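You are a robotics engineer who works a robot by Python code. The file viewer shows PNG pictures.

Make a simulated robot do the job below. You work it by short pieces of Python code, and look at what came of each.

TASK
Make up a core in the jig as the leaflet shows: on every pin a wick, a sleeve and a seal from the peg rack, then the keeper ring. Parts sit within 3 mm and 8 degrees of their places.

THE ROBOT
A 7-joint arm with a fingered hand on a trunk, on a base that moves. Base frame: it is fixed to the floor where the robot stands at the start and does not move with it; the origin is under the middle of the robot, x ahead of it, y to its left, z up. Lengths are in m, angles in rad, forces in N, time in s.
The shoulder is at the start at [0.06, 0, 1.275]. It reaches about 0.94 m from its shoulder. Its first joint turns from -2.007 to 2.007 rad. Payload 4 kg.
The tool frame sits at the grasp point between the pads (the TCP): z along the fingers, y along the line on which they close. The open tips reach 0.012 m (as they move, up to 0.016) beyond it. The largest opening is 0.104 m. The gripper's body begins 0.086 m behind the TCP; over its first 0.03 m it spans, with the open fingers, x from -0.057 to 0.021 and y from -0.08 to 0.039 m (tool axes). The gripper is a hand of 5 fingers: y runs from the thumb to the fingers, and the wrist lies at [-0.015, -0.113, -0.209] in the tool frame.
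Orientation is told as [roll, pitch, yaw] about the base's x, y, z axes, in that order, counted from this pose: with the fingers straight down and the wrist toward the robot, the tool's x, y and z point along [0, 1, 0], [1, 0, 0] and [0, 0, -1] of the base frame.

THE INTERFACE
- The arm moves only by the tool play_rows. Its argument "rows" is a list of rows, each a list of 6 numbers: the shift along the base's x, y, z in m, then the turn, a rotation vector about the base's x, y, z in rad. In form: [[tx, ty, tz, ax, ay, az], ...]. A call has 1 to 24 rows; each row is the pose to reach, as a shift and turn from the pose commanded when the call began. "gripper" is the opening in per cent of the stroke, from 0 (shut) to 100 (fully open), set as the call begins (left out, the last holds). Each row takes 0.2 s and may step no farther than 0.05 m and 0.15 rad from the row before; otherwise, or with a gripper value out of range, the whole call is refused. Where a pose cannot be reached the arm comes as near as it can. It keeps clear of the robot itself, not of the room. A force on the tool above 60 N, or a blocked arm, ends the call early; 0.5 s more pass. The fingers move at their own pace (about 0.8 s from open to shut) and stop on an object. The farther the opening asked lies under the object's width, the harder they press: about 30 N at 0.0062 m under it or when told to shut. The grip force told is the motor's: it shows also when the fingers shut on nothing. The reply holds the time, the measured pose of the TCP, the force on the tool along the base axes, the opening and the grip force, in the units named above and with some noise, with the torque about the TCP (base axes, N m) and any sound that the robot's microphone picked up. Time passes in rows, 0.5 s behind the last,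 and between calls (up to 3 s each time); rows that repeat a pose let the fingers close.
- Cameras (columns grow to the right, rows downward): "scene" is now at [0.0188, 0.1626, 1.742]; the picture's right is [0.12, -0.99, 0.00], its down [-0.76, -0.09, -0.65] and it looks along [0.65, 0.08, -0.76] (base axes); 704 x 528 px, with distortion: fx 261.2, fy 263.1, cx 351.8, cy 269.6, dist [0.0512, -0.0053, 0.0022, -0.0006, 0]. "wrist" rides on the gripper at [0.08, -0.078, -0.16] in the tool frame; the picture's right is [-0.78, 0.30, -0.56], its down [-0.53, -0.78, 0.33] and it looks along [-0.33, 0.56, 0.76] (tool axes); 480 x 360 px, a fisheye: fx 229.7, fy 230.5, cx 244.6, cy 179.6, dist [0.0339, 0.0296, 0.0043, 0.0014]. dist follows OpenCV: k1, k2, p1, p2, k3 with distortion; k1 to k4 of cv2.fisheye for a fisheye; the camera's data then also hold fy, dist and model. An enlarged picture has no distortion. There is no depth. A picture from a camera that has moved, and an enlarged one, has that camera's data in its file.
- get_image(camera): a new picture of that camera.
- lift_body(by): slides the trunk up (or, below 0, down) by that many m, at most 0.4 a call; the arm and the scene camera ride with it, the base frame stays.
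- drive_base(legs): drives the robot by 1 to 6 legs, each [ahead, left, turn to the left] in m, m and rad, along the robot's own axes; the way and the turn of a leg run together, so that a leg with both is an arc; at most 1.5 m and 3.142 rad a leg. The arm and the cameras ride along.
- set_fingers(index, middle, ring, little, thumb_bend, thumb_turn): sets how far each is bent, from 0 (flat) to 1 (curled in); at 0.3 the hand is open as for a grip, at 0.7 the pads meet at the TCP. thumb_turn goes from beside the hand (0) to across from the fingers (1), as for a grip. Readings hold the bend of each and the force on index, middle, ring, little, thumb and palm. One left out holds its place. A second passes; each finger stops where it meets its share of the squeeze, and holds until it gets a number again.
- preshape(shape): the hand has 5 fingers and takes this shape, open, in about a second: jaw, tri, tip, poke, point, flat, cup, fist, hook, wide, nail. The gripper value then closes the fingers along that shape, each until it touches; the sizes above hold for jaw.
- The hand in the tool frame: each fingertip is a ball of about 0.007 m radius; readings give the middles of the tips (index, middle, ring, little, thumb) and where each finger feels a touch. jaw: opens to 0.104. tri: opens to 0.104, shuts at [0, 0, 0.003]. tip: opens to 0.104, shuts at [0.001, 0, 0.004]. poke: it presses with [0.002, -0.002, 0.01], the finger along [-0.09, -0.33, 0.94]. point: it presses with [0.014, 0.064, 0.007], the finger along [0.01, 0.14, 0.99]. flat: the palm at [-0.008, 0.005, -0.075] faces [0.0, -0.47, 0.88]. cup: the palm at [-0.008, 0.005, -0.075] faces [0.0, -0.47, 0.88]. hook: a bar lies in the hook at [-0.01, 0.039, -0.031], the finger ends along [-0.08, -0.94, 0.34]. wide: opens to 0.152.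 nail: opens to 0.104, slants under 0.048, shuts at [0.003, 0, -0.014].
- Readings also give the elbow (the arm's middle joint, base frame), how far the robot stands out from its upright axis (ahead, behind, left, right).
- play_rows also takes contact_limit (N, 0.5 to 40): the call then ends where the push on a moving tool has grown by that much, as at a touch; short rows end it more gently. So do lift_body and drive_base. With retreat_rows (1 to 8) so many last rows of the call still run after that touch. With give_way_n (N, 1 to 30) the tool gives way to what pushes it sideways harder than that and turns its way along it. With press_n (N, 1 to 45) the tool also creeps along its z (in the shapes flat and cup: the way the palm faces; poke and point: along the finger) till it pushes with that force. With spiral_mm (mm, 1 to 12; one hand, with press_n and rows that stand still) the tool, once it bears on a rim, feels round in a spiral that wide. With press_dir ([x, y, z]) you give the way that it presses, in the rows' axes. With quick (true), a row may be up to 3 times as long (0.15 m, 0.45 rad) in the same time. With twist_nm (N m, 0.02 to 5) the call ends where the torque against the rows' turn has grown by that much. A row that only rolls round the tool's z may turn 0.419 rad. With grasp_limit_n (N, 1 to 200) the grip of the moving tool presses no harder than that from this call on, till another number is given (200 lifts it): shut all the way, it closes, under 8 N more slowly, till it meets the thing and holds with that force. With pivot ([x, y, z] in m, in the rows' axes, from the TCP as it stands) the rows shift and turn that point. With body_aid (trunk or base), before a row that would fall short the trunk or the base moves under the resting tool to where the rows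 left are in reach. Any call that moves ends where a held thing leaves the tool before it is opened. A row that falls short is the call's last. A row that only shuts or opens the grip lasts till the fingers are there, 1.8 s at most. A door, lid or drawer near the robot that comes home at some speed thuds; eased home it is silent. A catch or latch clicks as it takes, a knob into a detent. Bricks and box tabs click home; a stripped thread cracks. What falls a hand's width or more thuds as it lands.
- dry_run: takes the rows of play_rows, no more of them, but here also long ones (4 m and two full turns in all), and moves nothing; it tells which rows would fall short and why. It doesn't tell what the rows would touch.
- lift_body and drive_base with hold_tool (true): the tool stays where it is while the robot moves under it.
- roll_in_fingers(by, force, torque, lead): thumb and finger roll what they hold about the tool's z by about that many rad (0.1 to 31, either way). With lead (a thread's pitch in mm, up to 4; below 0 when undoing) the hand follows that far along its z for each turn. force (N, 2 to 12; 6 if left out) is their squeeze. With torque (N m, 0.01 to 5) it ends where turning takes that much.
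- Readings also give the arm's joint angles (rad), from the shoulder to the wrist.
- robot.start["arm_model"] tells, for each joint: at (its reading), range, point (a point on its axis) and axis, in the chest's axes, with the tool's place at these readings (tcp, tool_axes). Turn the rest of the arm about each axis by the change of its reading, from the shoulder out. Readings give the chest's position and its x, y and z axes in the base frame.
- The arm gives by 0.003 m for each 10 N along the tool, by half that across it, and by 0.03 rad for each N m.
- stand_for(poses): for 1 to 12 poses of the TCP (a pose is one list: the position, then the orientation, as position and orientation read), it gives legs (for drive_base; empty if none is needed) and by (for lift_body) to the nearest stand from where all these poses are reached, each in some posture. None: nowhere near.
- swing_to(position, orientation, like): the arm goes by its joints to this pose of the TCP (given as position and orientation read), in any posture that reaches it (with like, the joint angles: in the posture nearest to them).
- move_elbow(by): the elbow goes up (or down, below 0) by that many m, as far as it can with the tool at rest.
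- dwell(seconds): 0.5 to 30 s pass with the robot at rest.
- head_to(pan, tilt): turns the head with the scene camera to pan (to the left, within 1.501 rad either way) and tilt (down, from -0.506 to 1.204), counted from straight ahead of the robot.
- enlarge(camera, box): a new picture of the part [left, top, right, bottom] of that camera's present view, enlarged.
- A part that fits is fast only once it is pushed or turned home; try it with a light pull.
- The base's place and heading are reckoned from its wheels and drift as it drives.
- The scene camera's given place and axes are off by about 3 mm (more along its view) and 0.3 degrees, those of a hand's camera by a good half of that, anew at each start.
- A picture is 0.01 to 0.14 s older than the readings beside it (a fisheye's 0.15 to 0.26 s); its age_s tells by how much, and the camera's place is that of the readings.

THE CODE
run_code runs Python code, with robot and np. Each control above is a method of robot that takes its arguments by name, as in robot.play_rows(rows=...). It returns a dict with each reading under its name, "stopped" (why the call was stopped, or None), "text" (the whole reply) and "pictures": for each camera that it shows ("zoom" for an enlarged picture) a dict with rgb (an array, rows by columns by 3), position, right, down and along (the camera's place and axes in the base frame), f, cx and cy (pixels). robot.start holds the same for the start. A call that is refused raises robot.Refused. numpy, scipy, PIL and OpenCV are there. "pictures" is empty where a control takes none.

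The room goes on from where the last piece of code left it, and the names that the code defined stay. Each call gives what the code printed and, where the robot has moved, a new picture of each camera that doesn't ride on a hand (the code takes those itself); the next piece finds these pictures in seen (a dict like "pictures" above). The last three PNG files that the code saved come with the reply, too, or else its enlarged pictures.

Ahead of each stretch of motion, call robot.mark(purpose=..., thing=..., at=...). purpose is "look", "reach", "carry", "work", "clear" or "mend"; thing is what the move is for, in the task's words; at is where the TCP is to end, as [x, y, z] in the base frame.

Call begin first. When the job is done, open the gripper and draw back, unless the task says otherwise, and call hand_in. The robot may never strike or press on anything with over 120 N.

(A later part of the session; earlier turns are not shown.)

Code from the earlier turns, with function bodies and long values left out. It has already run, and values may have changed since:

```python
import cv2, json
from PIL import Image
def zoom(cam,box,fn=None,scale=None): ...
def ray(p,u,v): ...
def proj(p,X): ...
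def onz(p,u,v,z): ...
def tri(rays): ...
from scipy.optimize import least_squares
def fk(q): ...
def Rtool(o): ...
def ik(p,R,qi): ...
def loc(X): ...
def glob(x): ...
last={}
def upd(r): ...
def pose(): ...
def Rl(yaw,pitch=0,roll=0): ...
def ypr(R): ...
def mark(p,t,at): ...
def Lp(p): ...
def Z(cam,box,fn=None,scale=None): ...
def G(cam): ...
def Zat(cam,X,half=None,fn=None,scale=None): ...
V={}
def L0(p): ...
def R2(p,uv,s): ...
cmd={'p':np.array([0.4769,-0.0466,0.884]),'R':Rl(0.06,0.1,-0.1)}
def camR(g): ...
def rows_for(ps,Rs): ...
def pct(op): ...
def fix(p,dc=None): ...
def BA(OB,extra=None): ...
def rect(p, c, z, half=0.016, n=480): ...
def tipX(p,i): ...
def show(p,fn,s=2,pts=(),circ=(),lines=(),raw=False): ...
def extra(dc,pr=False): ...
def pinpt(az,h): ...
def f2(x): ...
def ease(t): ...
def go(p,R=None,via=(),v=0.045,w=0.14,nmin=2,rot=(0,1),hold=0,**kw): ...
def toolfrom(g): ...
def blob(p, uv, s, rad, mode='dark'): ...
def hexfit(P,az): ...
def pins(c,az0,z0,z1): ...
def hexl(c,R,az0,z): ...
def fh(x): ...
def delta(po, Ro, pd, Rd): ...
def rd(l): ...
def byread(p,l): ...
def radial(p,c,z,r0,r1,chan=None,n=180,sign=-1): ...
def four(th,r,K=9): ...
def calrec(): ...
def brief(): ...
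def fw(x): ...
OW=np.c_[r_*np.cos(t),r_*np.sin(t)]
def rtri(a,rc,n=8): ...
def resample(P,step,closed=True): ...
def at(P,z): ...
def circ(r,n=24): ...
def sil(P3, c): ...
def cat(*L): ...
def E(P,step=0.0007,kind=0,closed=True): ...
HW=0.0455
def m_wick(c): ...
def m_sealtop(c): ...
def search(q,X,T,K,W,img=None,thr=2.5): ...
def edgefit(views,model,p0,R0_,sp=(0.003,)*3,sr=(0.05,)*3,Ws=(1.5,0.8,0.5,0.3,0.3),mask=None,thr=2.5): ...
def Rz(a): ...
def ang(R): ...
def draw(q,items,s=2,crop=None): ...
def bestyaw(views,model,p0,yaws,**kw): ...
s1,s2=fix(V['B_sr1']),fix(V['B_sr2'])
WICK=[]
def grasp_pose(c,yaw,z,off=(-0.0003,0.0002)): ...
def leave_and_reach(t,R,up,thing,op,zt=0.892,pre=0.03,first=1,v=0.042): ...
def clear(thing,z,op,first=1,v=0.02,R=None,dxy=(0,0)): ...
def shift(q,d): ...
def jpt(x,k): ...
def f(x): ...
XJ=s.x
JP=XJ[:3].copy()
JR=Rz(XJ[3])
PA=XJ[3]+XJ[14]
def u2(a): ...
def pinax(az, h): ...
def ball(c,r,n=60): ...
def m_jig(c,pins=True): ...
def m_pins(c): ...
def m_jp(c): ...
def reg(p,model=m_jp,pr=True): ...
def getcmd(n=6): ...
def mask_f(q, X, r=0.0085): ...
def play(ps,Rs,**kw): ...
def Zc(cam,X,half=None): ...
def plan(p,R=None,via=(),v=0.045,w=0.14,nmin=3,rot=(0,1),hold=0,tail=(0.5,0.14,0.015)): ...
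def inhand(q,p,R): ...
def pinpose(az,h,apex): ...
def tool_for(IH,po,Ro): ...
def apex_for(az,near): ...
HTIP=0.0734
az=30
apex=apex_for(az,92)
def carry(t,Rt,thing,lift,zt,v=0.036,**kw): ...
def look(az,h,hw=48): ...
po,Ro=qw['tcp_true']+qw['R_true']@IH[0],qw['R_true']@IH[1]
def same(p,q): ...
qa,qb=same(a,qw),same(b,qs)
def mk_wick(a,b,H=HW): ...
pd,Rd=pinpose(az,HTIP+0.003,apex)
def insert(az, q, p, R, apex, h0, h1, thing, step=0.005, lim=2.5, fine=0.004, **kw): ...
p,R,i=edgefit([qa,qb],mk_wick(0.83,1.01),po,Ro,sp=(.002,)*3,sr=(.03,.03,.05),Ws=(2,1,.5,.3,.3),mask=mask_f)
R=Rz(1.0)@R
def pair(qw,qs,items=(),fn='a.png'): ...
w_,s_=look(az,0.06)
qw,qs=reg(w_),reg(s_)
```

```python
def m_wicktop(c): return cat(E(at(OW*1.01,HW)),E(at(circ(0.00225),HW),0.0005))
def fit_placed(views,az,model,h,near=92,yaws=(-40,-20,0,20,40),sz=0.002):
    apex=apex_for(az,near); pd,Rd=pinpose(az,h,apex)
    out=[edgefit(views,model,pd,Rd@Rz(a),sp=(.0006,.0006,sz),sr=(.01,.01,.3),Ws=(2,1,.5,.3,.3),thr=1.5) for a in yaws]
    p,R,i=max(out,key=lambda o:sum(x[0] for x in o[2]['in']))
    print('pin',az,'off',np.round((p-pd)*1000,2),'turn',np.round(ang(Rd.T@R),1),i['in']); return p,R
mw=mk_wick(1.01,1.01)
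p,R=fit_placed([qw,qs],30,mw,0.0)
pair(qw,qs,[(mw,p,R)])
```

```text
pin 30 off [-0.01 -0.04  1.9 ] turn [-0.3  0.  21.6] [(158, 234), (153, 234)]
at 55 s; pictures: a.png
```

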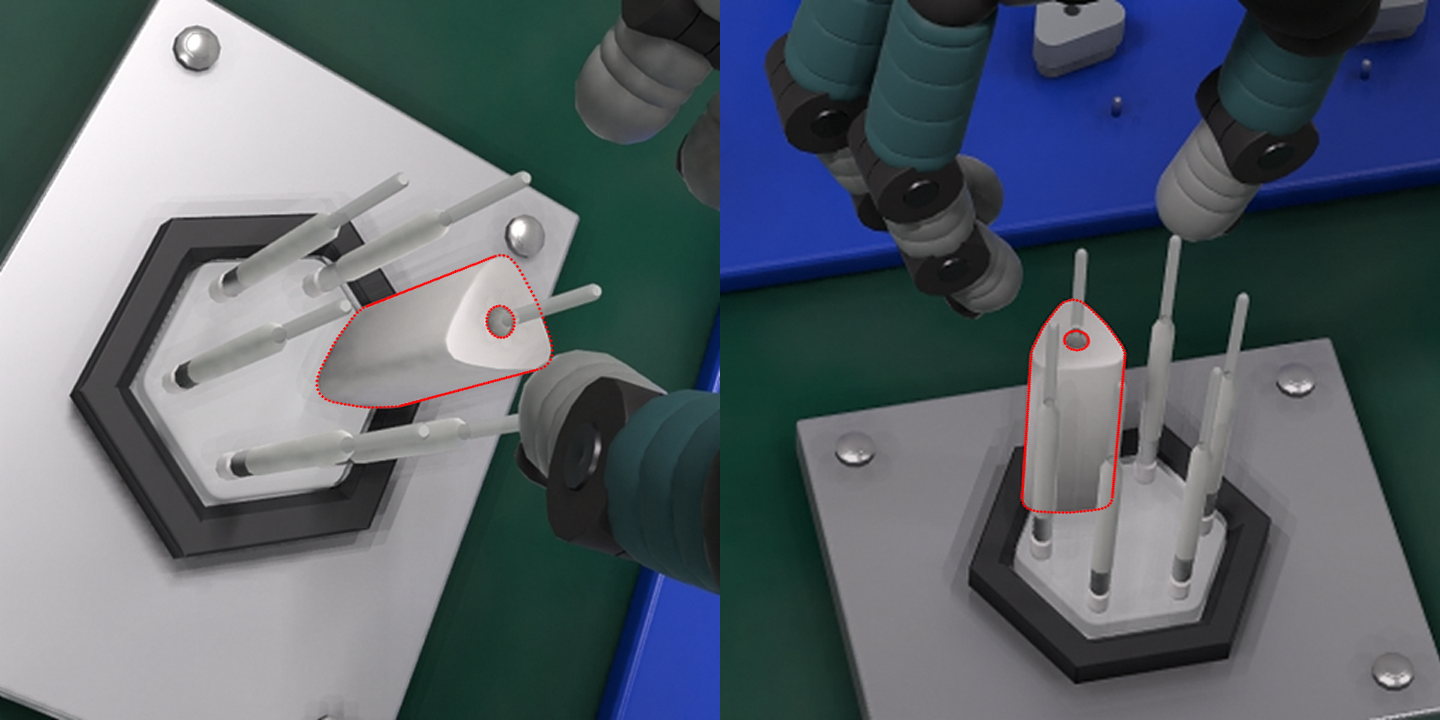

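```python
a=Zc('wrist',pinax(30,0.004),16); b=Zc('scene',pinax(30,0.004),10)
g=G('scene'); print(proj(g,[[0.85,-0.12,0.93],[0.8,0.2,0.83]]))
c=Z('scene',[367,168,391,196]); d=Z('scene',[293,209,319,239])
Image.fromarray(np.hstack([cv2.resize(a['rgb'],(525,525)),b['rgb']])).save('a.png')
Image.fromarray(np.hstack([c['rgb'],d['rgb']])).save('b.png')
```

```text
[[387.2397 186.7815]
 [306.6249 224.3357]]
at 55 s; pictures: a.png, b.png
```

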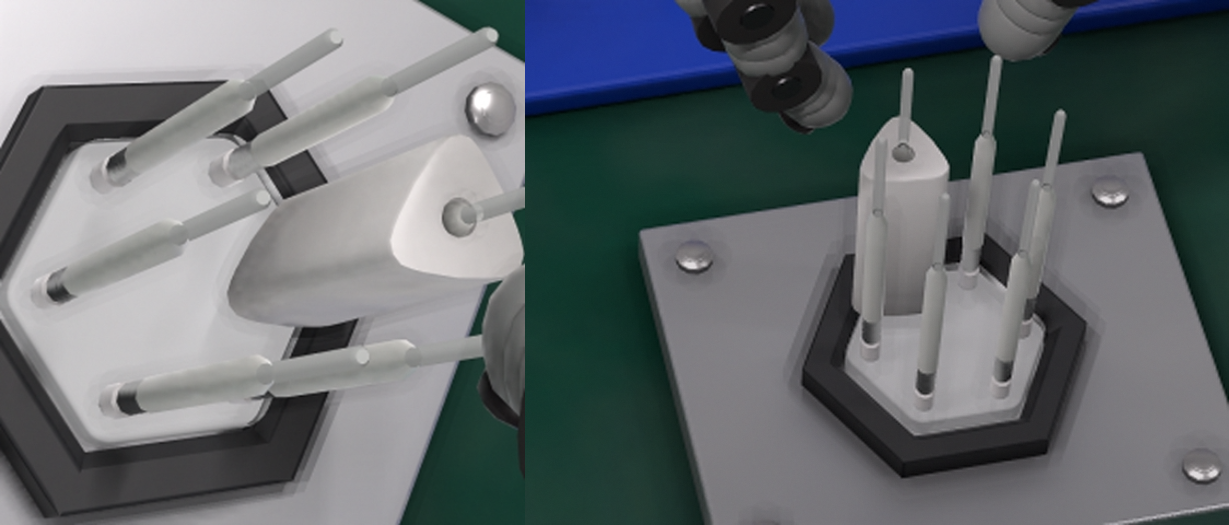

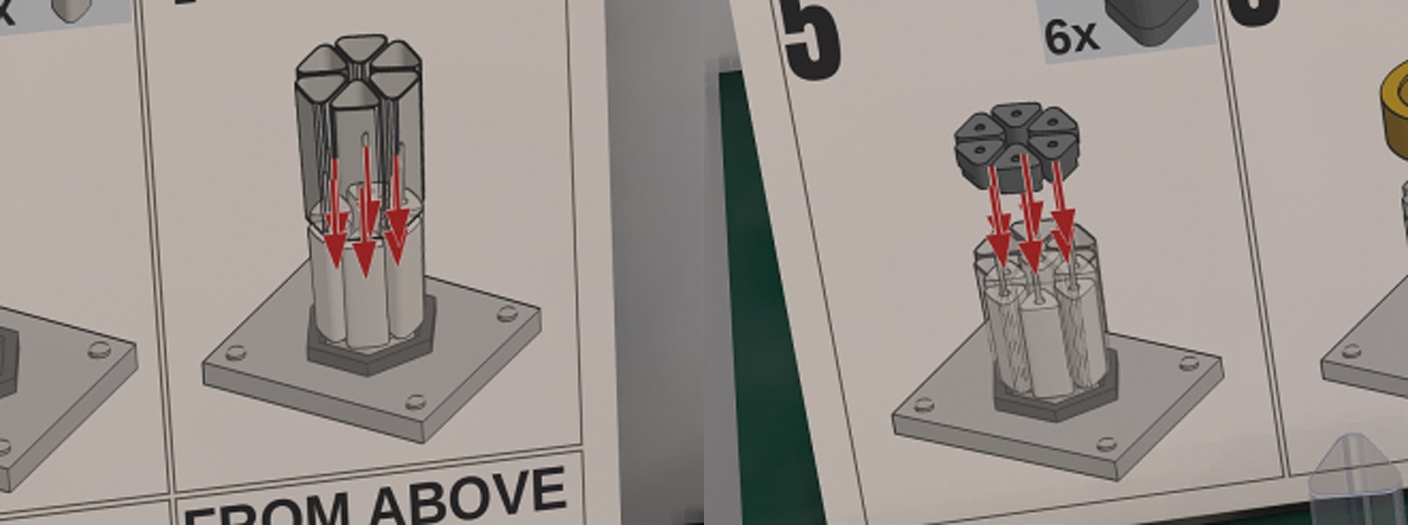

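```python
def mk_wick(a=1.0,b=1.0,H=None,top=True):
    S=np.array([a,b])*SW; H=H or HW
    def mdl(c):
        L=[E(sil(np.vstack([at(OW*S,0),at(OW*S,H)]),c)),E(at(circ(0.00225)*S,H),0.0005)]
        if top:
            X,T,K=E(at(OW*S,H)); n=np.c_[T[:,1],-T[:,0],0*K]; k=((c-X)*n).sum(1)>0; L.append((X[k],T[k],K[k]))
        return cat(*L)
    return mdl
SW=1.0
pd,Rd=pinpose(30,0.0019,apex_for(30,92)+21.6)
for sc__ in (0.98,1.0,1.015,1.03):
  for H in (0.045,0.046):
    mdl=mk_wick(sc__,sc__,H)
    p,R,i=edgefit([qw,qs],mdl,pd,Rd,Ws=(1,.5,.3,.3),thr=1.5)
    p2,R2_,i2=edgefit([fix(V['H_w1']),s1],mdl,*WICK[0],Ws=(1,.5,.3,.3),thr=1.5)
    p3,R3_,i3=edgefit([fix(V['A_rack']),s1],mdl,*WICK[1],Ws=(1,.5,.3,.3),thr=1.5)
    print(sc__,H,np.round((p-pd)*1000,2),np.round(ang(Rd.T@R)[2],1),i['in'],'|',np.round(ang(R2_)[2],1),i2['in'],'|',np.round(ang(R3_)[2],1),i3['in'])
```

```text
0.98 0.045 [ 0.07 -0.23 -0.37] -1.3 [(173, 276), (86, 259)] | 15.8 [(131, 275), (130, 261)] | 14.2 [(128, 260), (115, 261)]
0.98 0.046 [ 0.35 -0.03 -0.84] -1.2 [(187, 279), (104, 262)] | 18.9 [(151, 277), (124, 262)] | 16.0 [(149, 263), (123, 263)]
1.0 0.045 [-0.12 -0.21  0.12] -0.7 [(166, 278), (106, 261)] | 18.6 [(193, 276), (147, 262)] | 16.5 [(147, 261), (155, 262)]
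1.0 0.046 [ 0.06 -0.08 -0.38] -0.8 [(157, 281), (167, 264)] | 18.5 [(192, 279), (166, 265)] | 16.0 [(121, 264), (151, 265)]
1.015 0.045 [-0.18 -0.14  0.42] 0.1 [(192, 280), (167, 264)] | 18.5 [(190, 279), (194, 264)] | 17.1 [(200, 263), (223, 264)]
1.015 0.046 [-0.03 -0.08 -0.03] 0.0 [(190, 283), (169, 267)] | 18.6 [(190, 282), (215, 267)] | 15.9 [(200, 266), (197, 267)]
1.03 0.045 [-0.03 -0.13  0.28] 1.3 [(157, 283), (154, 266)] | 17.5 [(201, 281), (184, 267)] | 18.7 [(212, 266), (176, 267)]
1.03 0.046 [ 0.08 -0.07 -0.08] 1.4 [(156, 285), (137, 268)] | 17.6 [(207, 283), (155, 269)] | 19.5 [(196, 268), (189, 269)]
at 55 s; pictures: none, as the robot has not moved
```

```python
SW=1.015; HW=0.0458; mw=mk_wick()
for k in range(1,6):
    vs=[s1 if k<3 else s2]+([fix(V['A_rack'])] if k<2 else [fix(V['A_rack2'])] if k>2 else [])
    p,R,i=edgefit(vs,mw,*WICK[k],sp=(.001,.001,.0001),sr=(.002,.002,.3),Ws=(1,.5,.3,.3),thr=1.5); WICK[k]=(p,R); print(k,p,np.round(ang(R),1),i['in'])
def reach(c,yaw,z,thing,op,zt=0.893,pre=0.032,off=(-0.0003,0.0002)):
    t,R=grasp_pose(c,yaw,z,off); p0=cmd['p']; mid=(p0+t)/2
    via=([[p0[0],p0[1],zt]] if p0[2]<zt-0.004 else [])+[[mid[0],mid[1],max(zt,p0[2])+0.002],[t[0],t[1],z+pre]]
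    ps,Rs=plan(t,R,via=via,rot=(0.1,0.8),v=0.044)
    d=robot.dry_run(rows=rows_for(ps,Rs))['text']
    if not d.startswith('every'): raise Exception(d)
    mark('reach',thing,t); return play(ps,Rs,gripper=pct(op))
def grip(F,n=3):
    r=play([cmd['p']]*n,[cmd['R']]*n,gripper=0,grasp_limit_n=F); print('tips',[last['fingertips'][i] for i in (0,1,4)]); return r
k=1; yaw=ang(WICK[k][1])[2]+120
r=reach(WICK[k][0],yaw,0.8320,'wick',0.026)
w_=Zc('wrist',WICK[k][0]+[0,0,0.025],36); q=fix(w_)
p,R,i=edgefit([q],mw,*WICK[k],sp=(.003,.003,.001),sr=(.003,.003,.05),Ws=(3,2,1,.5,.3,.3),mask=mask_f,thr=1.5)
print('wick in tool',inhand(q,p,R)[0]*1000,'yaw',ang(R)[2]+120-yaw,i['in'])
```

```text
1 [0.6566 0.0871 0.7889] [-0.   0.  16.7] [(206, 267), (185, 266)]
2 [0.6593 0.0331 0.7889] [-0.  -0.   3.1] [(236, 267)]
3 [ 0.6619 -0.0209  0.7889] [-0.  -0.  -8.7] [(209, 266), (168, 266)]
4 [ 0.6645 -0.075   0.7889] [  0.   -0.  -19.7] [(171, 268), (193, 266)]
5 [ 0.6669 -0.129   0.7889] [-0.  -0.  -3.9] [(231, 267), (5, 273)]
t 58.0 tcp [0.6567 0.0878 0.8327] [136.42   0.06  -0.29] err [0.1 1.1 0.7] F [ 0.   0.9 -0.1] open 0.0265 ff [0.0, 0.0, 0.0]
wick in tool [ 0.205  -0.7845 43.4643] yaw 1.5638759087051426 [(180, 237)]
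at 58 s; pictures: scene, 259_zoom.png
```

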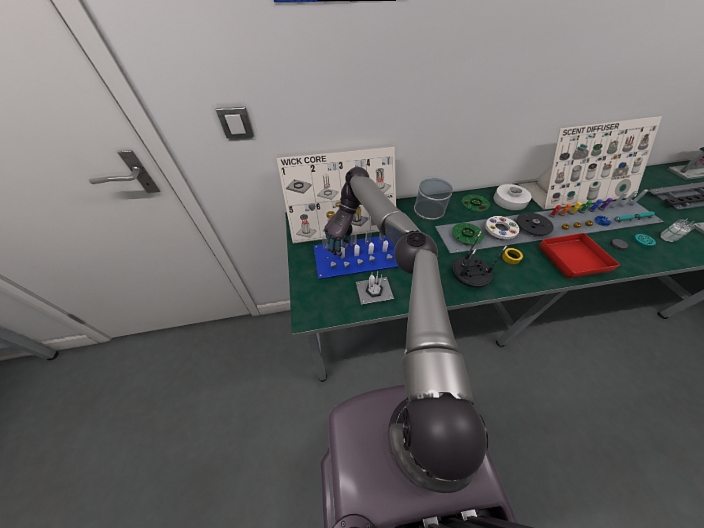

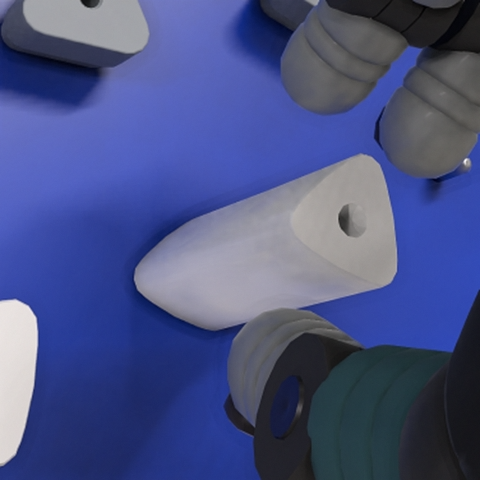

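```python
def tiny(): Image.new('RGB',(8,8)).save('a.png')
def fit_held_wick(views,po,Ro,As=(0.86,0.9,0.94,0.98),**kw):
    out=[(edgefit(views,mk_wick(a,1+(1-a)*0.05),po,Ro,Ws=(2,1,.5,.3,.3),mask=mask_f,thr=1.5,**kw),a) for a in As]
    (p,R,i),a=max(out,key=lambda o:sum(x[0] for x in o[0][2]['in'])); return p,R,i,a
r=grip(1.5)
w_=Zc('wrist',WICK[k][0]+[0,0,0.025],36); q=fix(w_)
p,R,i,a_=fit_held_wick([q],p,R,sp=(.002,.002,.0003),sr=(.02,.02,.03),As=(0.92,0.96,1.0))
IH=inhand(q,p,R@Rz(120)); print('in hand',IH[0]*1000,ang(Rl(0)@IH[1]),a_,i['in'])
az=150; apex=apex_for(az,92)
t,Rt=tool_for(IH,*pinpose(az,HTIP+0.003,apex))
r=carry(t,Rt,'wick',0.035,t[2]+0.012)
def hover_wick(az,apex,IH,h=HTIP+0.003,scene=True):
    w_,s_=look(az,0.085); qw=reg(w_,pr=False); qs=reg(s_,pr=False)
    print('true-cmd',np.round((qw['tcp_true']-cmd['p'])*1000,2))
    for q_ in (qw,qs): q_['tcp'],q_['R']=qw['tcp_true'],qw['R_true']
    po,Ro=qw['tcp']+qw['R']@IH[0],qw['R']@IH[1]
    qa=same(Zc('wrist',po+[0,0,0.02],30),qw); qb=same(Zc('scene',po+[0,0,0.02],18),qs)
    p,R,i,a=fit_held_wick([qa,qb] if scene else [qa],po,Ro,sp=(.002,.002,.001),sr=(.03,.03,.03))
    pd,Rd=pinpose(az,h,apex); print('off',np.round((p-pd)*1000,2),np.round(ang(R@Rd.T),1),'squash',a,i['in'],'moved in hand',np.round((p-po)*1000,1))
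    pair(qa,qb,[(mk_wick(a,1+(1-a)*0.05),p,R)]); return qa,p,R
qa,p,R=hover_wick(az,apex,IH)
```

```text
t 59.4 tcp [0.657  0.086  0.8332] [136.42   0.06  -0.17] err [ 0.5 -0.7  1.2] F [-0.  -0.1  0.2] open 0.0071 ff [1.2, 1.2, 1.4]
  > touch: [[0.004, 0.006, 0.004], [-0.0044, 0.0085, 0.0035], -, -, [0.0001, -0.0059, 0.0029]]
tips [[0.0088, 0.0079, 0.0035], [-0.0092, 0.0106, 0.0043], [0.0001, -0.014, 0.0029]]
in hand [-0.3042 -0.3446 43.4438] [ 1.6778 -0.0544  0.5238] 0.96 [(117, 145)]
t 63.5 tcp [0.4764 0.007  0.919 ] [91.79  0.74 -2.69] err [-0.4 -0.6  0.9] F [-0.  -0.6 -0.7] open 0.0071 ff [1.0, 0.8, 1.3]
  > touch: [[0.0036, 0.005, 0.004], [-0.004, 0.0084, 0.0039], -, -, [-0.0004, -0.0064, 0.0027]]
true-cmd [-0.24 -0.07 -1.78]
off [-1.96 -0.69 -0.85] [-1.1  1.9  1.1] squash 0.9 [(102, 147), (65, 175)] moved in hand [-1.7 -0.7  0.9]
at 64 s; pictures: scene, a.png
```

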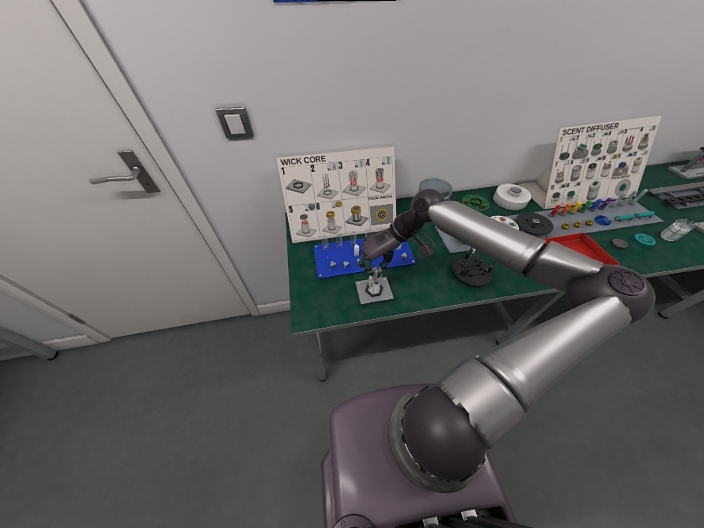

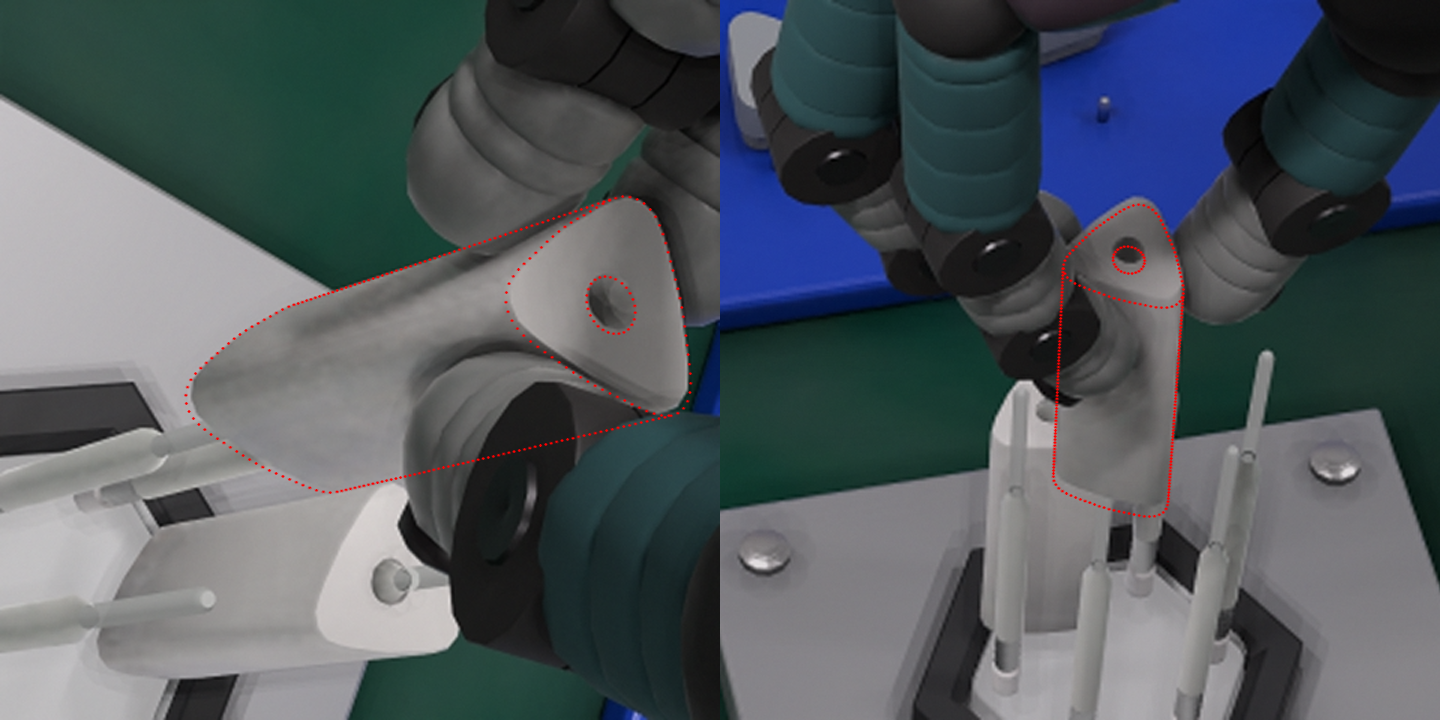

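```python
w_,s_=look(az,0.085); qw=reg(w_); qs=reg(s_)
wide=Zc('wrist',JP+[0,0,0.02],60); qq=reg(wide)
for q_ in (qw,qs): q_['tcp'],q_['R']=qw['tcp_true'],qw['R_true']
po,Ro=qw['tcp']+qw['R']@IH[0],qw['R']@IH[1]
qa=same(Zc('wrist',po+[0,0,0.02],30),qw); qb=same(Zc('scene',po+[0,0,0.02],18),qs)
pd,Rd=pinpose(az,HTIP+0.003,apex)
ray_=(po-qa['position']); ray_/=np.linalg.norm(ray_)
for a in (0.87,0.9,0.93):
  for d in (0,0.003):
    p,R,i=edgefit([qa,qb],mk_wick(a,1.0),po+ray_*d,Ro,sp=(.003,)*3,sr=(.03,.03,.03),Ws=(2,1.5,1,.5,.3,.3),mask=mask_f,thr=1.5)
    print(a,d,np.round((p-pd)*1000,2),np.round(ang(R@Rd.T),1),i['in'])
pair(qw,qs,[(m_jp,JP,JR)])
```

```text
reg wrist [-0.34  0.26 -1.81] [0.15 0.05 0.04] [(212, 432)] [0.08 0.06 0.23 0.05 0.08 0.08]
reg scene [ 0.11 -0.14  0.24] [-0.01 -0.   -0.  ] [(190, 435)] [0.2  0.08 0.31 0.03 0.03 0.03]
reg wrist [-0.9  -0.08  0.28] [0.15 0.1  0.02] [(167, 433)] [0.1  0.07 0.26 0.06 0.08 0.07]
0.87 0 [-2.17 -0.66 -0.24] [-0.9  1.8  1.7] [(115, 145), (54, 179)]
0.87 0.003 [-2.17 -0.65 -0.25] [-0.9  1.8  1.7] [(113, 145), (54, 179)]
0.9 0 [-1.8  -0.34 -0.56] [-0.3  1.4  0.2] [(109, 145), (32, 176)]
0.9 0.003 [-0.17  1.19 -4.77] [-1.6  2.5  0.6] [(106, 122), (27, 167)]
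0.93 0 [-1.79 -0.62 -1.13] [-1.   1.9  0.1] [(100, 150), (51, 172)]
0.93 0.003 [-1.78 -0.62 -1.18] [-1.   1.9  0.2] [(100, 149), (52, 172)]
at 64 s; pictures: a.png
```

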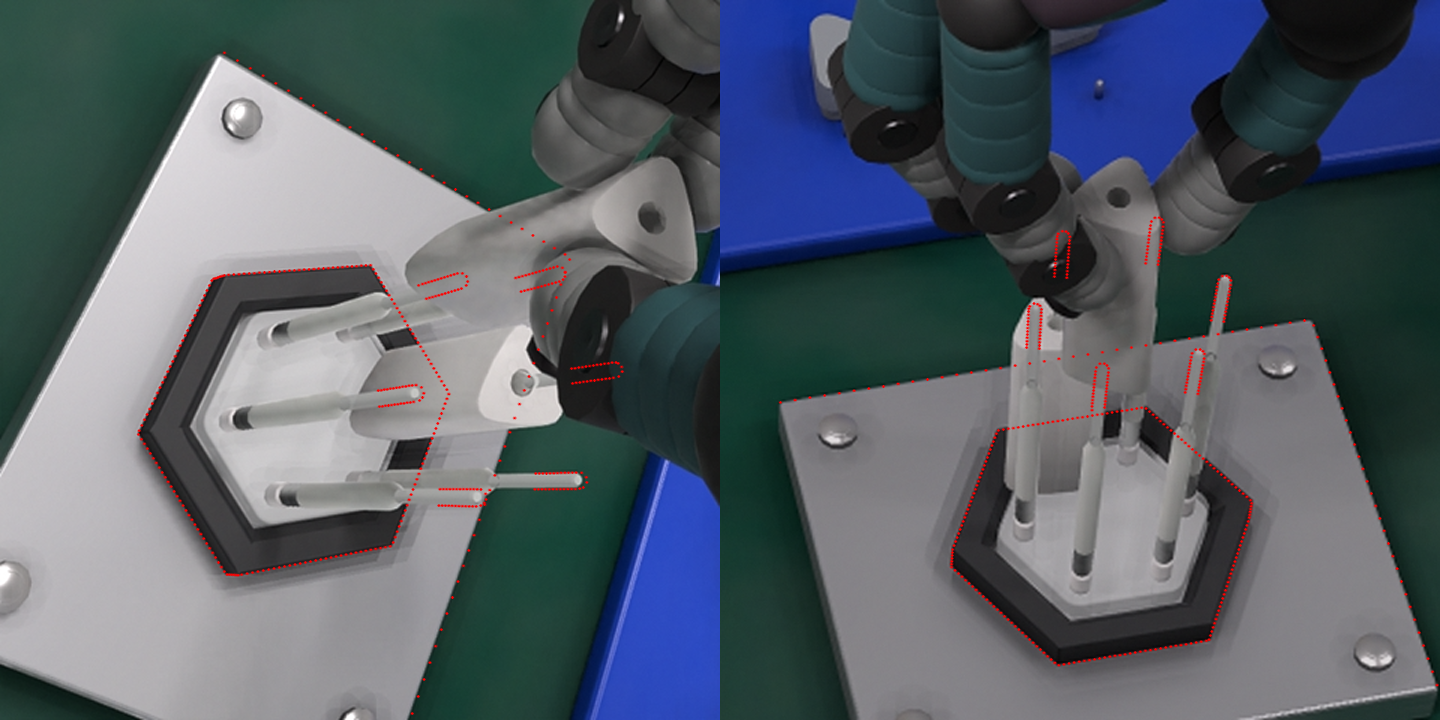

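```python
def occl(q,X,caps):
    o=q['position']; D=X-o; L_=np.linalg.norm(D,axis=1); d=D/L_[:,None]; ok=np.ones(len(X),bool)
    for a,b,r in caps:
        n=max(2,int(np.linalg.norm(b-a)/(r*0.6))+1)
        for c in np.linspace(a,b,n)-o:
            ok&=~((np.linalg.norm(np.cross(d,c),axis=1)<r)&(d@c<L_-0.001))
    return ok
def handcaps(q):
    T=lambda v:q['tcp']+q['R']@v; t=q['tips']; C=[]
    for i in (0,1):
        d1=t[i]+[0,0.012,-0.017]; d2=d1+[0,0.014,-0.022]
        C+=[(T(t[i]),T(d1),0.0085),(T(d1),T(d2),0.0105),(T(d2),T(np.array([t[i][0],0.04,-0.085])),0.012)]
    d1=t[4]+[0,-0.008,-0.025]; d2=d1+[0,-0.003,-0.03]
    return C+[(T(t[4]),T(d1),0.0095),(T(d1),T(d2),0.0125),(T(d2),T(np.array([0,-0.02,-0.09])),0.022)]
PLACED={30:0.048}
def corecaps():
    return [(pinax(a,0),pinax(a,0.05),0.0027) for a in range(30,360,60)]+[(pinax(a,0.004),pinax(a,h-0.004),0.0105) for a,h in PLACED.items()]
RS,ZS=0.004,-0.0052
def m_screws(c): return cat(*[E(sil(np.vstack([at(circ(RS)+[.035*a,.045*b],ZS-0.0007),at(circ(RS)+[.035*a,.045*b],ZS+0.0002)]),c),0.0008) for a in(-1,1) for b in(-1,1)])
PLT=np.array([[.045,.055],[-.045,.055],[-.045,-.055],[.045,-.055]])*0.997
def m_all(c): return cat(m_jig(c),m_screws(c))
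def reg(p,held=None,pr=True,sp=0.001):
    q=fix(p); caps=handcaps(q)+corecaps()+([held] if held else [])
    mk=lambda q_,X:occl(q_,X,caps)
    if q['cam']=='wrist': P,R,i=edgefit([q],m_all,JP,JR,sp=(sp,)*3,sr=(0.0015,)*3,Ws=(3,2,1,0.5,0.3,0.3),mask=mk)
    else: P,R,i=edgefit([q],m_all,JP,JR,sp=(0.0003,)*3,sr=(0.0003,)*3,Ws=(1,0.6,0.4),mask=mk)
    D=JR@R.T; q['position']=JP+D@(q['position']-P); q['right'],q['down'],q['along']=(D@camR(q)).T
    if q['cam']=='wrist': q['tcp_true']=JP+D@(q['tcp']-P); q['R_true']=D@q['R']
    if pr: print('reg',q['cam'],np.round((JP-P)*1000,2),np.round(ang(D),2),i['in'],np.round(i['sd'][:3],2))
    return q
held=(po,po+[0,0,HW],0.011)
for RS in (0.0037,0.004):
  print(RS)
  for v in (w_,wide): reg(v,held)
  sv=dict(PLACED); PLACED.clear()
  for k_ in ('A_jig','L_base','O_w','N_base','O_s'): reg(V[k_],sp=0.002)
  PLACED.update(sv)
Image.fromarray(draw(reg(wide,held),[(m_all,JP,JR),(m_pins,JP,JR)],2)).save('a.png')
```

```text
0.0037
reg wrist [-0.4   0.26 -1.64] [ 0.01 -0.01  0.02] [(167, 277)] [0.08 0.05 0.23]
reg wrist [-0.36  0.27 -1.61] [ 0.   -0.03  0.03] [(169, 277)] [0.08 0.05 0.23]
reg wrist [ 0.17 -0.13 -0.41] [-0.02 -0.01  0.02] [(182, 381)] [0.06 0.03 0.14]
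reg wrist [ 0.75  0.84 -1.23] [-0.01 -0.02  0.02] [(162, 267)] [0.06 0.07 0.21]
reg wrist [-1.07  0.83 -2.96] [ 0.06 -0.   -0.04] [(176, 330)] [0.07 0.07 0.22]
reg wrist [-0.1   1.39 -2.07] [-0.01 -0.02  0.03] [(159, 248)] [0.06 0.07 0.19]
reg scene [ 0.14 -0.15  0.01] [0. 0. 0.] [(132, 352)] [0.16 0.07 0.23]
0.004
reg wrist [-0.78  0.1  -0.5 ] [ 0.01 -0.01  0.05] [(145, 286)] [0.09 0.06 0.24]
reg wrist [-0.73  0.06 -0.52] [ 0.01 -0.01  0.04] [(164, 286)] [0.09 0.06 0.23]
reg wrist [ 0.06 -0.14 -0.38] [ 0.01 -0.01  0.01] [(219, 393)] [0.05 0.03 0.14]
reg wrist [ 0.53  0.61 -0.42] [0.02 0.   0.  ] [(151, 282)] [0.08 0.08 0.22]
reg wrist [-0.97  0.94 -3.49] [ 0.02 -0.01  0.04] [(179, 341)] [0.07 0.07 0.23]
reg wrist [-0.19  1.3  -1.88] [0.   0.01 0.03] [(164, 257)] [0.07 0.08 0.21]
reg scene [ 0.15 -0.13  0.01] [-0.  0.  0.] [(173, 364)] [0.15 0.07 0.23]
reg wrist [-0.73  0.06 -0.52] [ 0.01 -0.01  0.04] [(164, 286)] [0.09 0.06 0.23]
at 64 s; pictures: a.png
```

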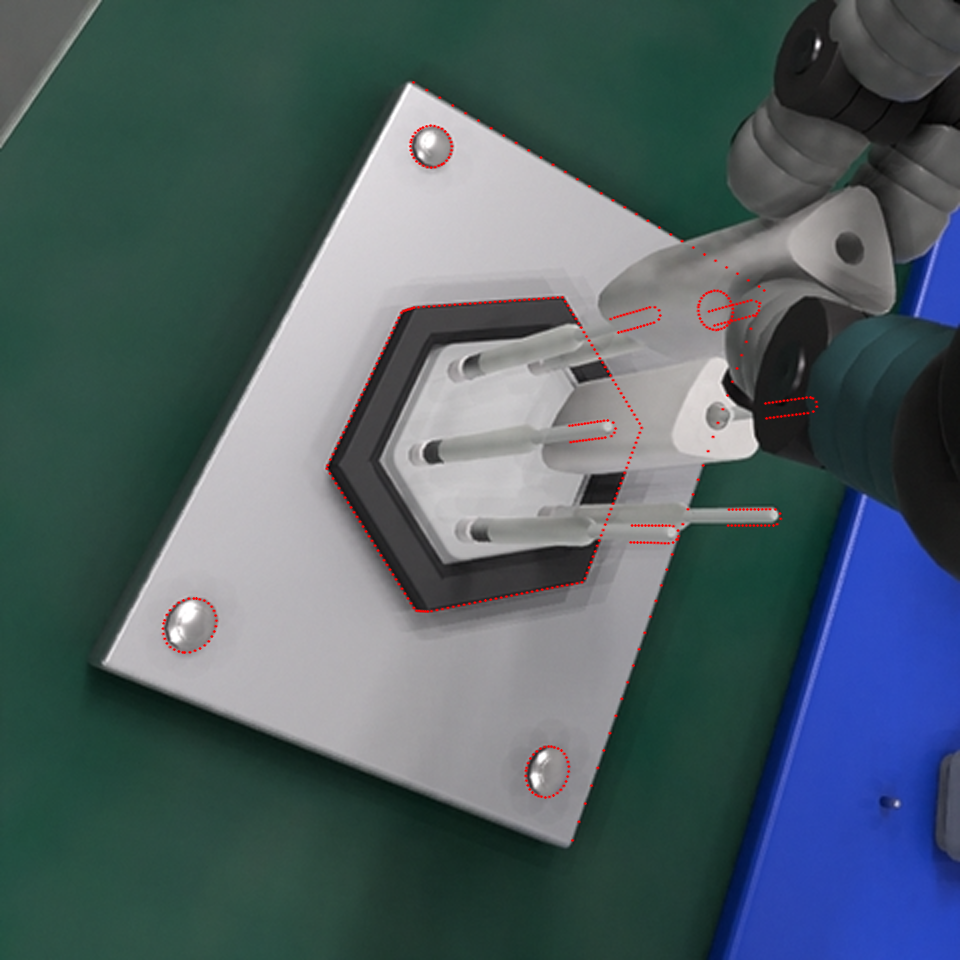

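```python
JM=dict(Rh=0.02978,Rb=0.02978,hb=-0.006,px=0.0449,py=0.0548,pz=-0.0063,rs=0.004,zs=-0.0052,rt=0.0176,ht=0.0733,rp=0.00118,pa=PA-XJ[3],ox=0.0,oy=0.0)
def jpts(M):
    # fixed-topology point sets, so that edges can be re-made for other sizes
    hx=np.array([u2(30+60*k)[:2] for k in range(6)]); G_=[]
    G_.append(np.vstack([at(hx*M['Rh'],0),at(hx*M['Rb'],M['hb'])]))
    G_.append(at(np.array([[1,1],[-1,1],[-1,-1],[1,-1]])*[M['px'],M['py']],M['pz']))
    for a in (-1,1):
        for b in (-1,1): G_.append(np.vstack([at(circ(M['rs'])+[.035*a,.045*b],M['zs']+d) for d in (-0.0007,0.0002)]))
    for az in range(30,360,60):
        u=u2(az+M['pa']); o=np.array([M['ox'],M['oy'],0])
        G_.append(np.vstack([ball(o+u*(M['rt']-0.0003)+[0,0,M['ht']-0.0125],M['rp']),ball(o+u*M['rt']+[0,0,M['ht']],M['rp'])]))
    return G_
def jsamples(M,c,pins=True):
    G_=jpts(M); off=np.r_[0,np.cumsum([len(g) for g in G_])]; P=np.vstack(G_); I=[]
    for gi,g in enumerate(G_):
        if gi>=6 and not pins: break
        if gi==1:
            segs=[(k,(k+1)%4) for k in range(4) if (c[:2]-(g[k,:2]+g[(k+1)%4,:2])/2)@(g[k,:2]+g[(k+1)%4,:2])<0]; step=0.003
        else:
            S=sil(g,c); idx=[int(np.argmin(np.linalg.norm(g-x,axis=1))) for x in S]; segs=list(zip(idx,idx[1:]+idx[:1])); step=0.001
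            if gi>=6: segs=[s for s in segs if max(s)>=60]
        for a,b in segs:
            n=max(1,int(np.linalg.norm(g[a]-g[b])/step))
            I+=[(off[gi]+a,off[gi]+b,(j+.5)/n) for j in range(n)]
    I=np.array(I); return I[:,0].astype(int),I[:,1].astype(int),I[:,2:]
def jeval(M,I):
    P=np.vstack(jpts(M)); a,b,t=I; T=P[b]-P[a]; return P[a]+T*t,T/np.linalg.norm(T,axis=1)[:,None]
held=(po,po+[0,0,HW],0.011)
CV=[(V['A_jig'],False,[]),(V['L_base'],False,[(JP+[0,0,0.012],JP+[0,0,0.08],0.024)]),(V['N_base'],False,[(JP+[0,0,0.02],JP+[0,0,0.08],0.02)]),(V['O_w'],True,[]),(V['R_w'],True,[(pinax(30,0.08),pinax(30,0.12),0.012)]),
    (wide,True,[held,(pinax(30,0.004),pinax(30,0.044),0.0105)]),(V['O_s'],True,[]),(V['B_sj'],False,[]),(V['R_s'],True,[(pinax(30,0.08),pinax(30,0.12),0.012)])]
names=list(JM); x=np.r_[[JM[k] for k in names],np.zeros(6*len(CV))]; nm=len(names)
for j,d in ((0,[-.1,0,-.3]),(1,[.4,.3,0]),(2,[-.4,.9,-.8]),(3,[-1.2,.6,-2.4]),(4,[-.5,-1.3,.4]),(5,[-.7,0,-.5])): x[nm+6*j:nm+6*j+3]=np.array(d)/1000
xs=np.r_[[1 if k=='pa' else 0.001 for k in names],np.full(6*len(CV),0.001)]; xm=x[:nm].copy()
for W in (0.7,0.4,0.3,0.3):
    M=dict(zip(names,x)); D=[]
    for j,(p_,pins_,caps) in enumerate(CV):
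        q=shift(fix(p_),x[nm+6*j:nm+6*j+6]); I=jsamples(M,JR.T@(q['position']-JP),pins_); X,T=jeval(M,I); X=X@JR.T+JP
        caps=caps+([] if p_ is V['B_sj'] else handcaps(q))+([(pinax(a,0),pinax(a,0.05),0.0027) for a in range(30,360,60)] if p_ is not V['A_jig'] and p_ is not V['B_sj'] else [])
        tg,n,ok,mm,w=search(q,X,T@JR.T,np.zeros(len(X)),W); ok&=occl(q,X,caps)
        D.append((tuple(a[ok] for a in I),tg[ok],n[ok],mm,w[ok]*(1 if q['cam']=='wrist' else 0.5)))
    def f(x):
        M=dict(zip(names,x)); P=np.vstack(jpts(M)); res=[]
        for j,((p_,_,_),((a,b,t),tg,n,mm,w)) in enumerate(zip(CV,D)):
            d=x[nm+6*j:nm+6*j+6]; q=shift(fix(p_),d); e=((proj(q,(P[a]+(P[b]-P[a])*t)@JR.T+JP)-tg)*n).sum(1)/mm
            res+=[np.sign(e)*np.sqrt(np.log1p((e/.1)**2))*.1*np.sqrt(w)/0.25,d/([.0015]*3+[.001]*3 if q['cam']=='wrist' else [.0002]*3+[.0002]*3)]
        return np.concatenate(res+[(x[:nm]-xm)/xs[:nm]/0.7])
    s=least_squares(f,x,x_scale=xs,max_nfev=15); x=s.x
print({k:round(v*(1 if k=='pa' else 1000),2) for k,v in zip(names,x)}); print(np.round(x[nm:].reshape(-1,6)*1000,2),s.cost)
JM=dict(zip(names,x)); tiny()
```

```text
{'Rh': np.float64(30.02), 'Rb': np.float64(29.95), 'hb': np.float64(-6.06), 'px': np.float64(45.04), 'py': np.float64(54.93), 'pz': np.float64(-6.79), 'rs': np.float64(4.08), 'zs': np.float64(-5.09), 'rt': np.float64(17.58), 'ht': np.float64(73.19), 'rp': np.float64(1.1), 'pa': np.float64(-0.44), 'ox': np.float64(-0.19), 'oy': np.float64(0.03)}
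[[-0.17 -0.16 -0.17  0.36 -0.21  0.28]
 [ 0.22  0.31  0.22  0.39  0.45 -1.01]
 [-0.58  0.9  -0.83  0.02  0.21 -0.06]
 [-1.37  0.83 -2.47 -1.07 -0.2  -0.06]
 [-0.48 -1.25  0.59 -0.53  0.84 -0.09]
 [-0.63 -0.48  0.27  0.7   1.31  0.75]
 [-0.01 -0.03 -0.01 -0.02  0.   -0.02]
 [-0.01  0.02 -0.04  0.02  0.03  0.01]
 [ 0.06 -0.04 -0.   -0.02 -0.05 -0.01]] 65.11234840845758
at 64 s; pictures: a.png
```

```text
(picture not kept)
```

```python
PA=XJ[3]+JM['pa']
def pinax(az,h):
    return JP+u2(az+PA)*(0.01585+(JM['rt']-0.01585)*h/0.0721)+[JM['ox'],0,0.0011+h]
def m_all(c,pins=False):
    X,T=jeval(JM,jsamples(JM,c,pins)); return X,T,np.zeros(len(X))
def m_allp(c): return m_all(c,True)
def reg(p,held=None,pr=True,sp=0.001,pins=True):
    q=fix(p); caps=handcaps(q)+corecaps()+([held] if held else [])
    mk=lambda q_,X:occl(q_,X,caps); mdl=m_allp if pins else m_all
    if q['cam']=='wrist': P,R,i=edgefit([q],mdl,JP,JR,sp=(sp,)*3,sr=(0.0012,)*3,Ws=(3,2,1,0.5,0.3,0.3),mask=mk)
    else: P,R,i=edgefit([q],mdl,JP,JR,sp=(0.0003,)*3,sr=(0.0003,)*3,Ws=(1,0.6,0.4),mask=mk)
    D=JR@R.T; q['position']=JP+D@(q['position']-P); q['right'],q['down'],q['along']=(D@camR(q)).T
    if q['cam']=='wrist': q['tcp_true']=JP+D@(q['tcp']-P); q['R_true']=D@q['R']
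    if pr: print('reg',q['cam'],np.round((JP-P)*1000,2),np.round(ang(D),2),i['in'])
    return q
def views_at(po,H,r,hw=30,hs=18,pins=True,pr=True):
    held=(po,po+[0,0,H],r)
    qw=reg(Zc('wrist',JP+[0,0,0.025],58),held,pins=pins,pr=pr); qs=reg(Zc('scene',JP+[0,0,0.025],30),held,pins=pins,pr=pr)
    for q_ in (qw,qs): q_['tcp'],q_['R']=qw['tcp_true'],qw['R_true']
    c=po+[0,0,H*0.4]
    return same(Zc('wrist',c,hw),qw),same(Zc('scene',c,hs),qs)
def mask_h(q,X): return occl(q,X,handcaps(q))
def fit_held_wick(views,po,Ro,As=(0.84,0.87,0.9,0.93,0.96),**kw):
    out=[(edgefit(views,mk_wick(a,b),po,Ro,Ws=(2,1.3,.8,.5,.3,.3),mask=mask_f,thr=1.5,**kw),(a,b)) for a in As for b in (0.97,1.0)]
    out.sort(key=lambda o:-sum(x[0] for x in o[0][2]['in']))
    print('  spread',np.round(np.std([o[0][0] for o in out[:4]],0)*1000,2))
    (p,R,i),a=out[0]; return p,R,i,a
def hover_wick(az,apex,IH,h=HTIP+0.003,scene=True):
    po=cmd['p']+cmd['R']@IH[0]; qa,qb=views_at(po,HW,0.011)
    po,Ro=qa['tcp']+qa['R']@IH[0],qa['R']@IH[1]
    p,R,i,a=fit_held_wick([qa,qb] if scene else [qa],po,Ro,sp=(.002,.002,.001),sr=(.03,.03,.03))
    pd,Rd=pinpose(az,h,apex); print('off',np.round((p-pd)*1000,2),np.round(ang(R@Rd.T),1),'squash',a,i['in'],'moved in hand',np.round((p-po)*1000,1))
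    pair(qa,qb,[(mk_wick(*a),p,R)]); return qa,p,R
qa,p,R=hover_wick(az,apex,IH)
```

```text
reg wrist [-1.05 -0.19  0.15] [0.04 0.07 0.05] [(321, 361)]
reg scene [ 0.1  -0.1   0.05] [ 0. -0.  0.] [(339, 405)]
  spread [0.15 0.04 0.22]
off [-2.54 -0.67  1.18] [-1.1  2.   0.9] squash (0.87, 0.97) [(122, 144), (64, 175)] moved in hand [-1.8 -0.4  1. ]
at 64 s; pictures: a.png
```

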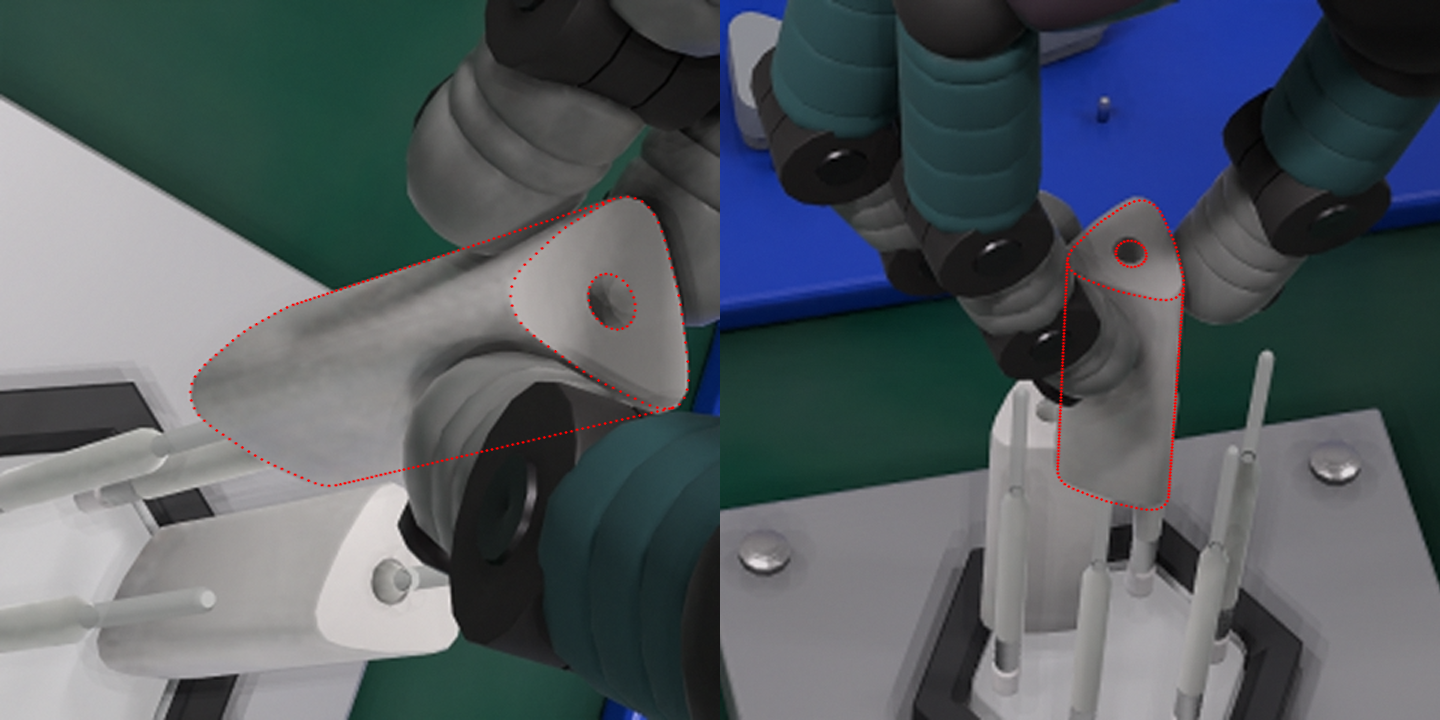

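```python
def insert(az,q,p,R,apex,h0,h1,thing,step=0.006,lim=2.5,pre=(0.0,0.0012,0.004),dp=(0,0,0),**kw):
    IHn=inhand(q,p,R); e=cmd['p']-q['tcp']+np.array(dp); D=cmd['R']@q['R'].T
    hs=[h0-d for d in pre]; n=int(np.ceil((hs[-1]-h1)/step)); hs+=list(np.linspace(hs[-1],h1,n+1)[1:])
    T=[tool_for(IHn,*pinpose(az,h,apex)) for h in hs]
    mark('carry',thing,T[-1][0])
    return play([t+e for t,_ in T],[D@R_ for _,R_ in T],contact_limit=lim,**kw),IHn
r,IHn=insert(az,qa,p,R,apex,HTIP+0.002,0.0425,'wick',grasp_limit_n=1)
print(last['fingertips'])
qa,qb=views_at(cmd['p']+cmd['R']@IHn[0],HW,0.011)
po,Ro=qa['tcp']+qa['R']@IHn[0],qa['R']@IHn[1]
p,R,i,a=fit_held_wick([qa,qb],po,Ro,sp=(.002,.002,.002),sr=(.03,.03,.03))
pd,Rd=pinpose(az,0.0425,apex); print('off',np.round((p-pd)*1000,2),np.round(ang(R@Rd.T),1),'squash',a,i['in'],'moved in hand',np.round((p-po)*1000,1))
pair(qa,qb,[(mk_wick(*a),p,R)])
```

```text
t 65.9 tcp [0.4797 0.0065 0.8846] [90.76 -0.23 -4.93] err [ 1.  -0.5  1.6] F [ 0.7 -0.4 -0.1] open 0.0072 ff [0.2, 0.3, 0.4]
  > touch: [-, -, -, -, [-0.0002, -0.0054, 0.0039]]
[[0.0088, 0.0079, 0.0035], [-0.0086, 0.0116, 0.0029], [-0.025, -0.0064, -0.0584], [-0.0366, -0.0088, -0.0625], [-0.0002, -0.0125, 0.0025]]
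reg wrist [-0.13  0.05  1.23] [-0.05  0.01 -0.01] [(281, 314)]
reg scene [-0.02 -0.13 -0.01] [0. 0. 0.] [(283, 360)]
  spread [0.3  0.15 0.31]
off [-1.88  0.28  1.43] [1.  2.2 0.4] squash (0.87, 1.0) [(32, 148), (23, 184)] moved in hand [-2.7 -0.1  0.4]
at 66 s; pictures: scene, a.png
```

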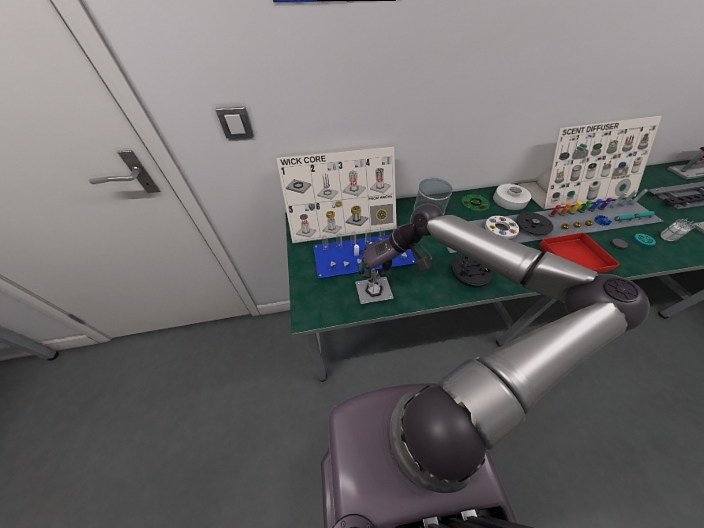

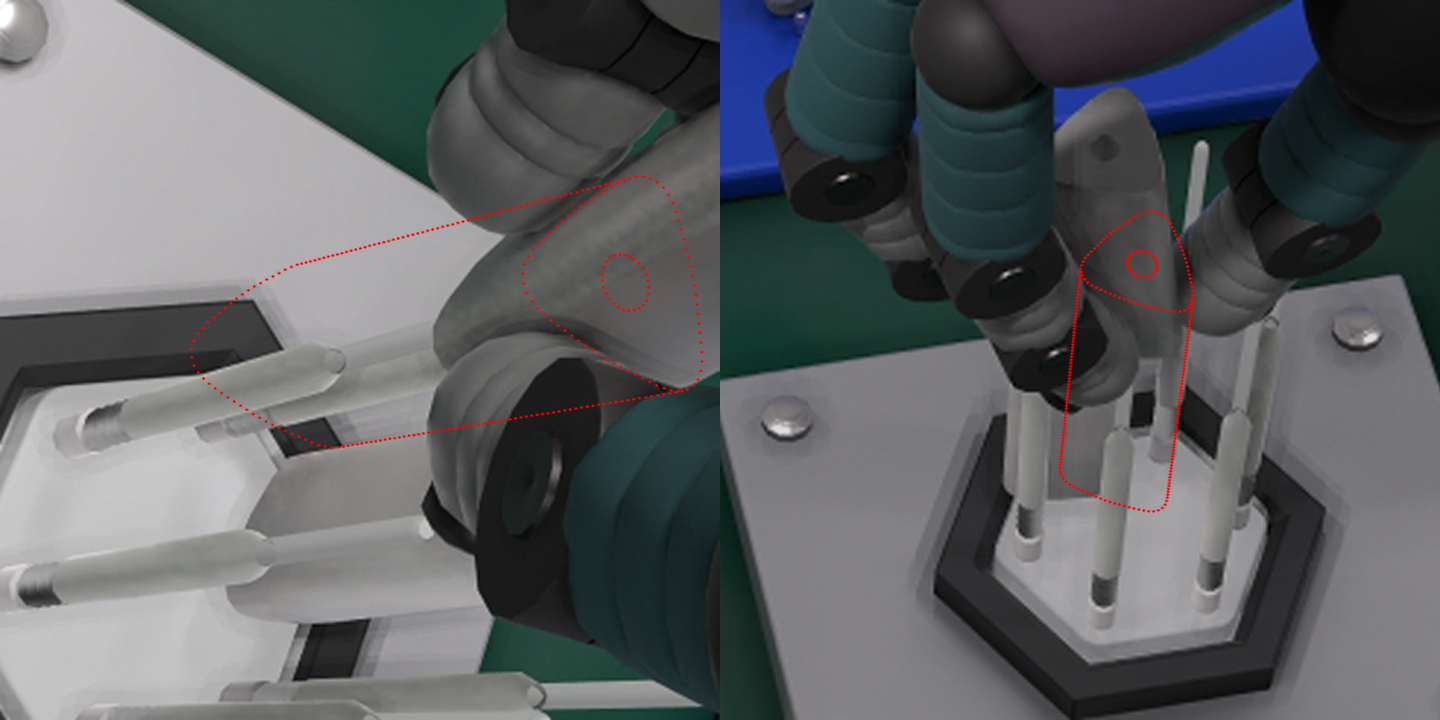

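```python
po=pinax(az,HTIP); qa,qb=views_at(po,HW,0.012,hw=40,hs=20)
Image.fromarray(draw(qa,[(m_pins,JP,JR)],2)).save('a.png'); Image.fromarray(draw(qb,[(m_pins,JP,JR)],1.6)).save('b.png')
```

```text
reg wrist [-0.13  0.05  1.23] [-0.06  0.01 -0.01] [(295, 327)]
reg scene [-0.01 -0.13 -0.01] [0. 0. 0.] [(254, 309)]
at 66 s; pictures: a.png, b.png
```

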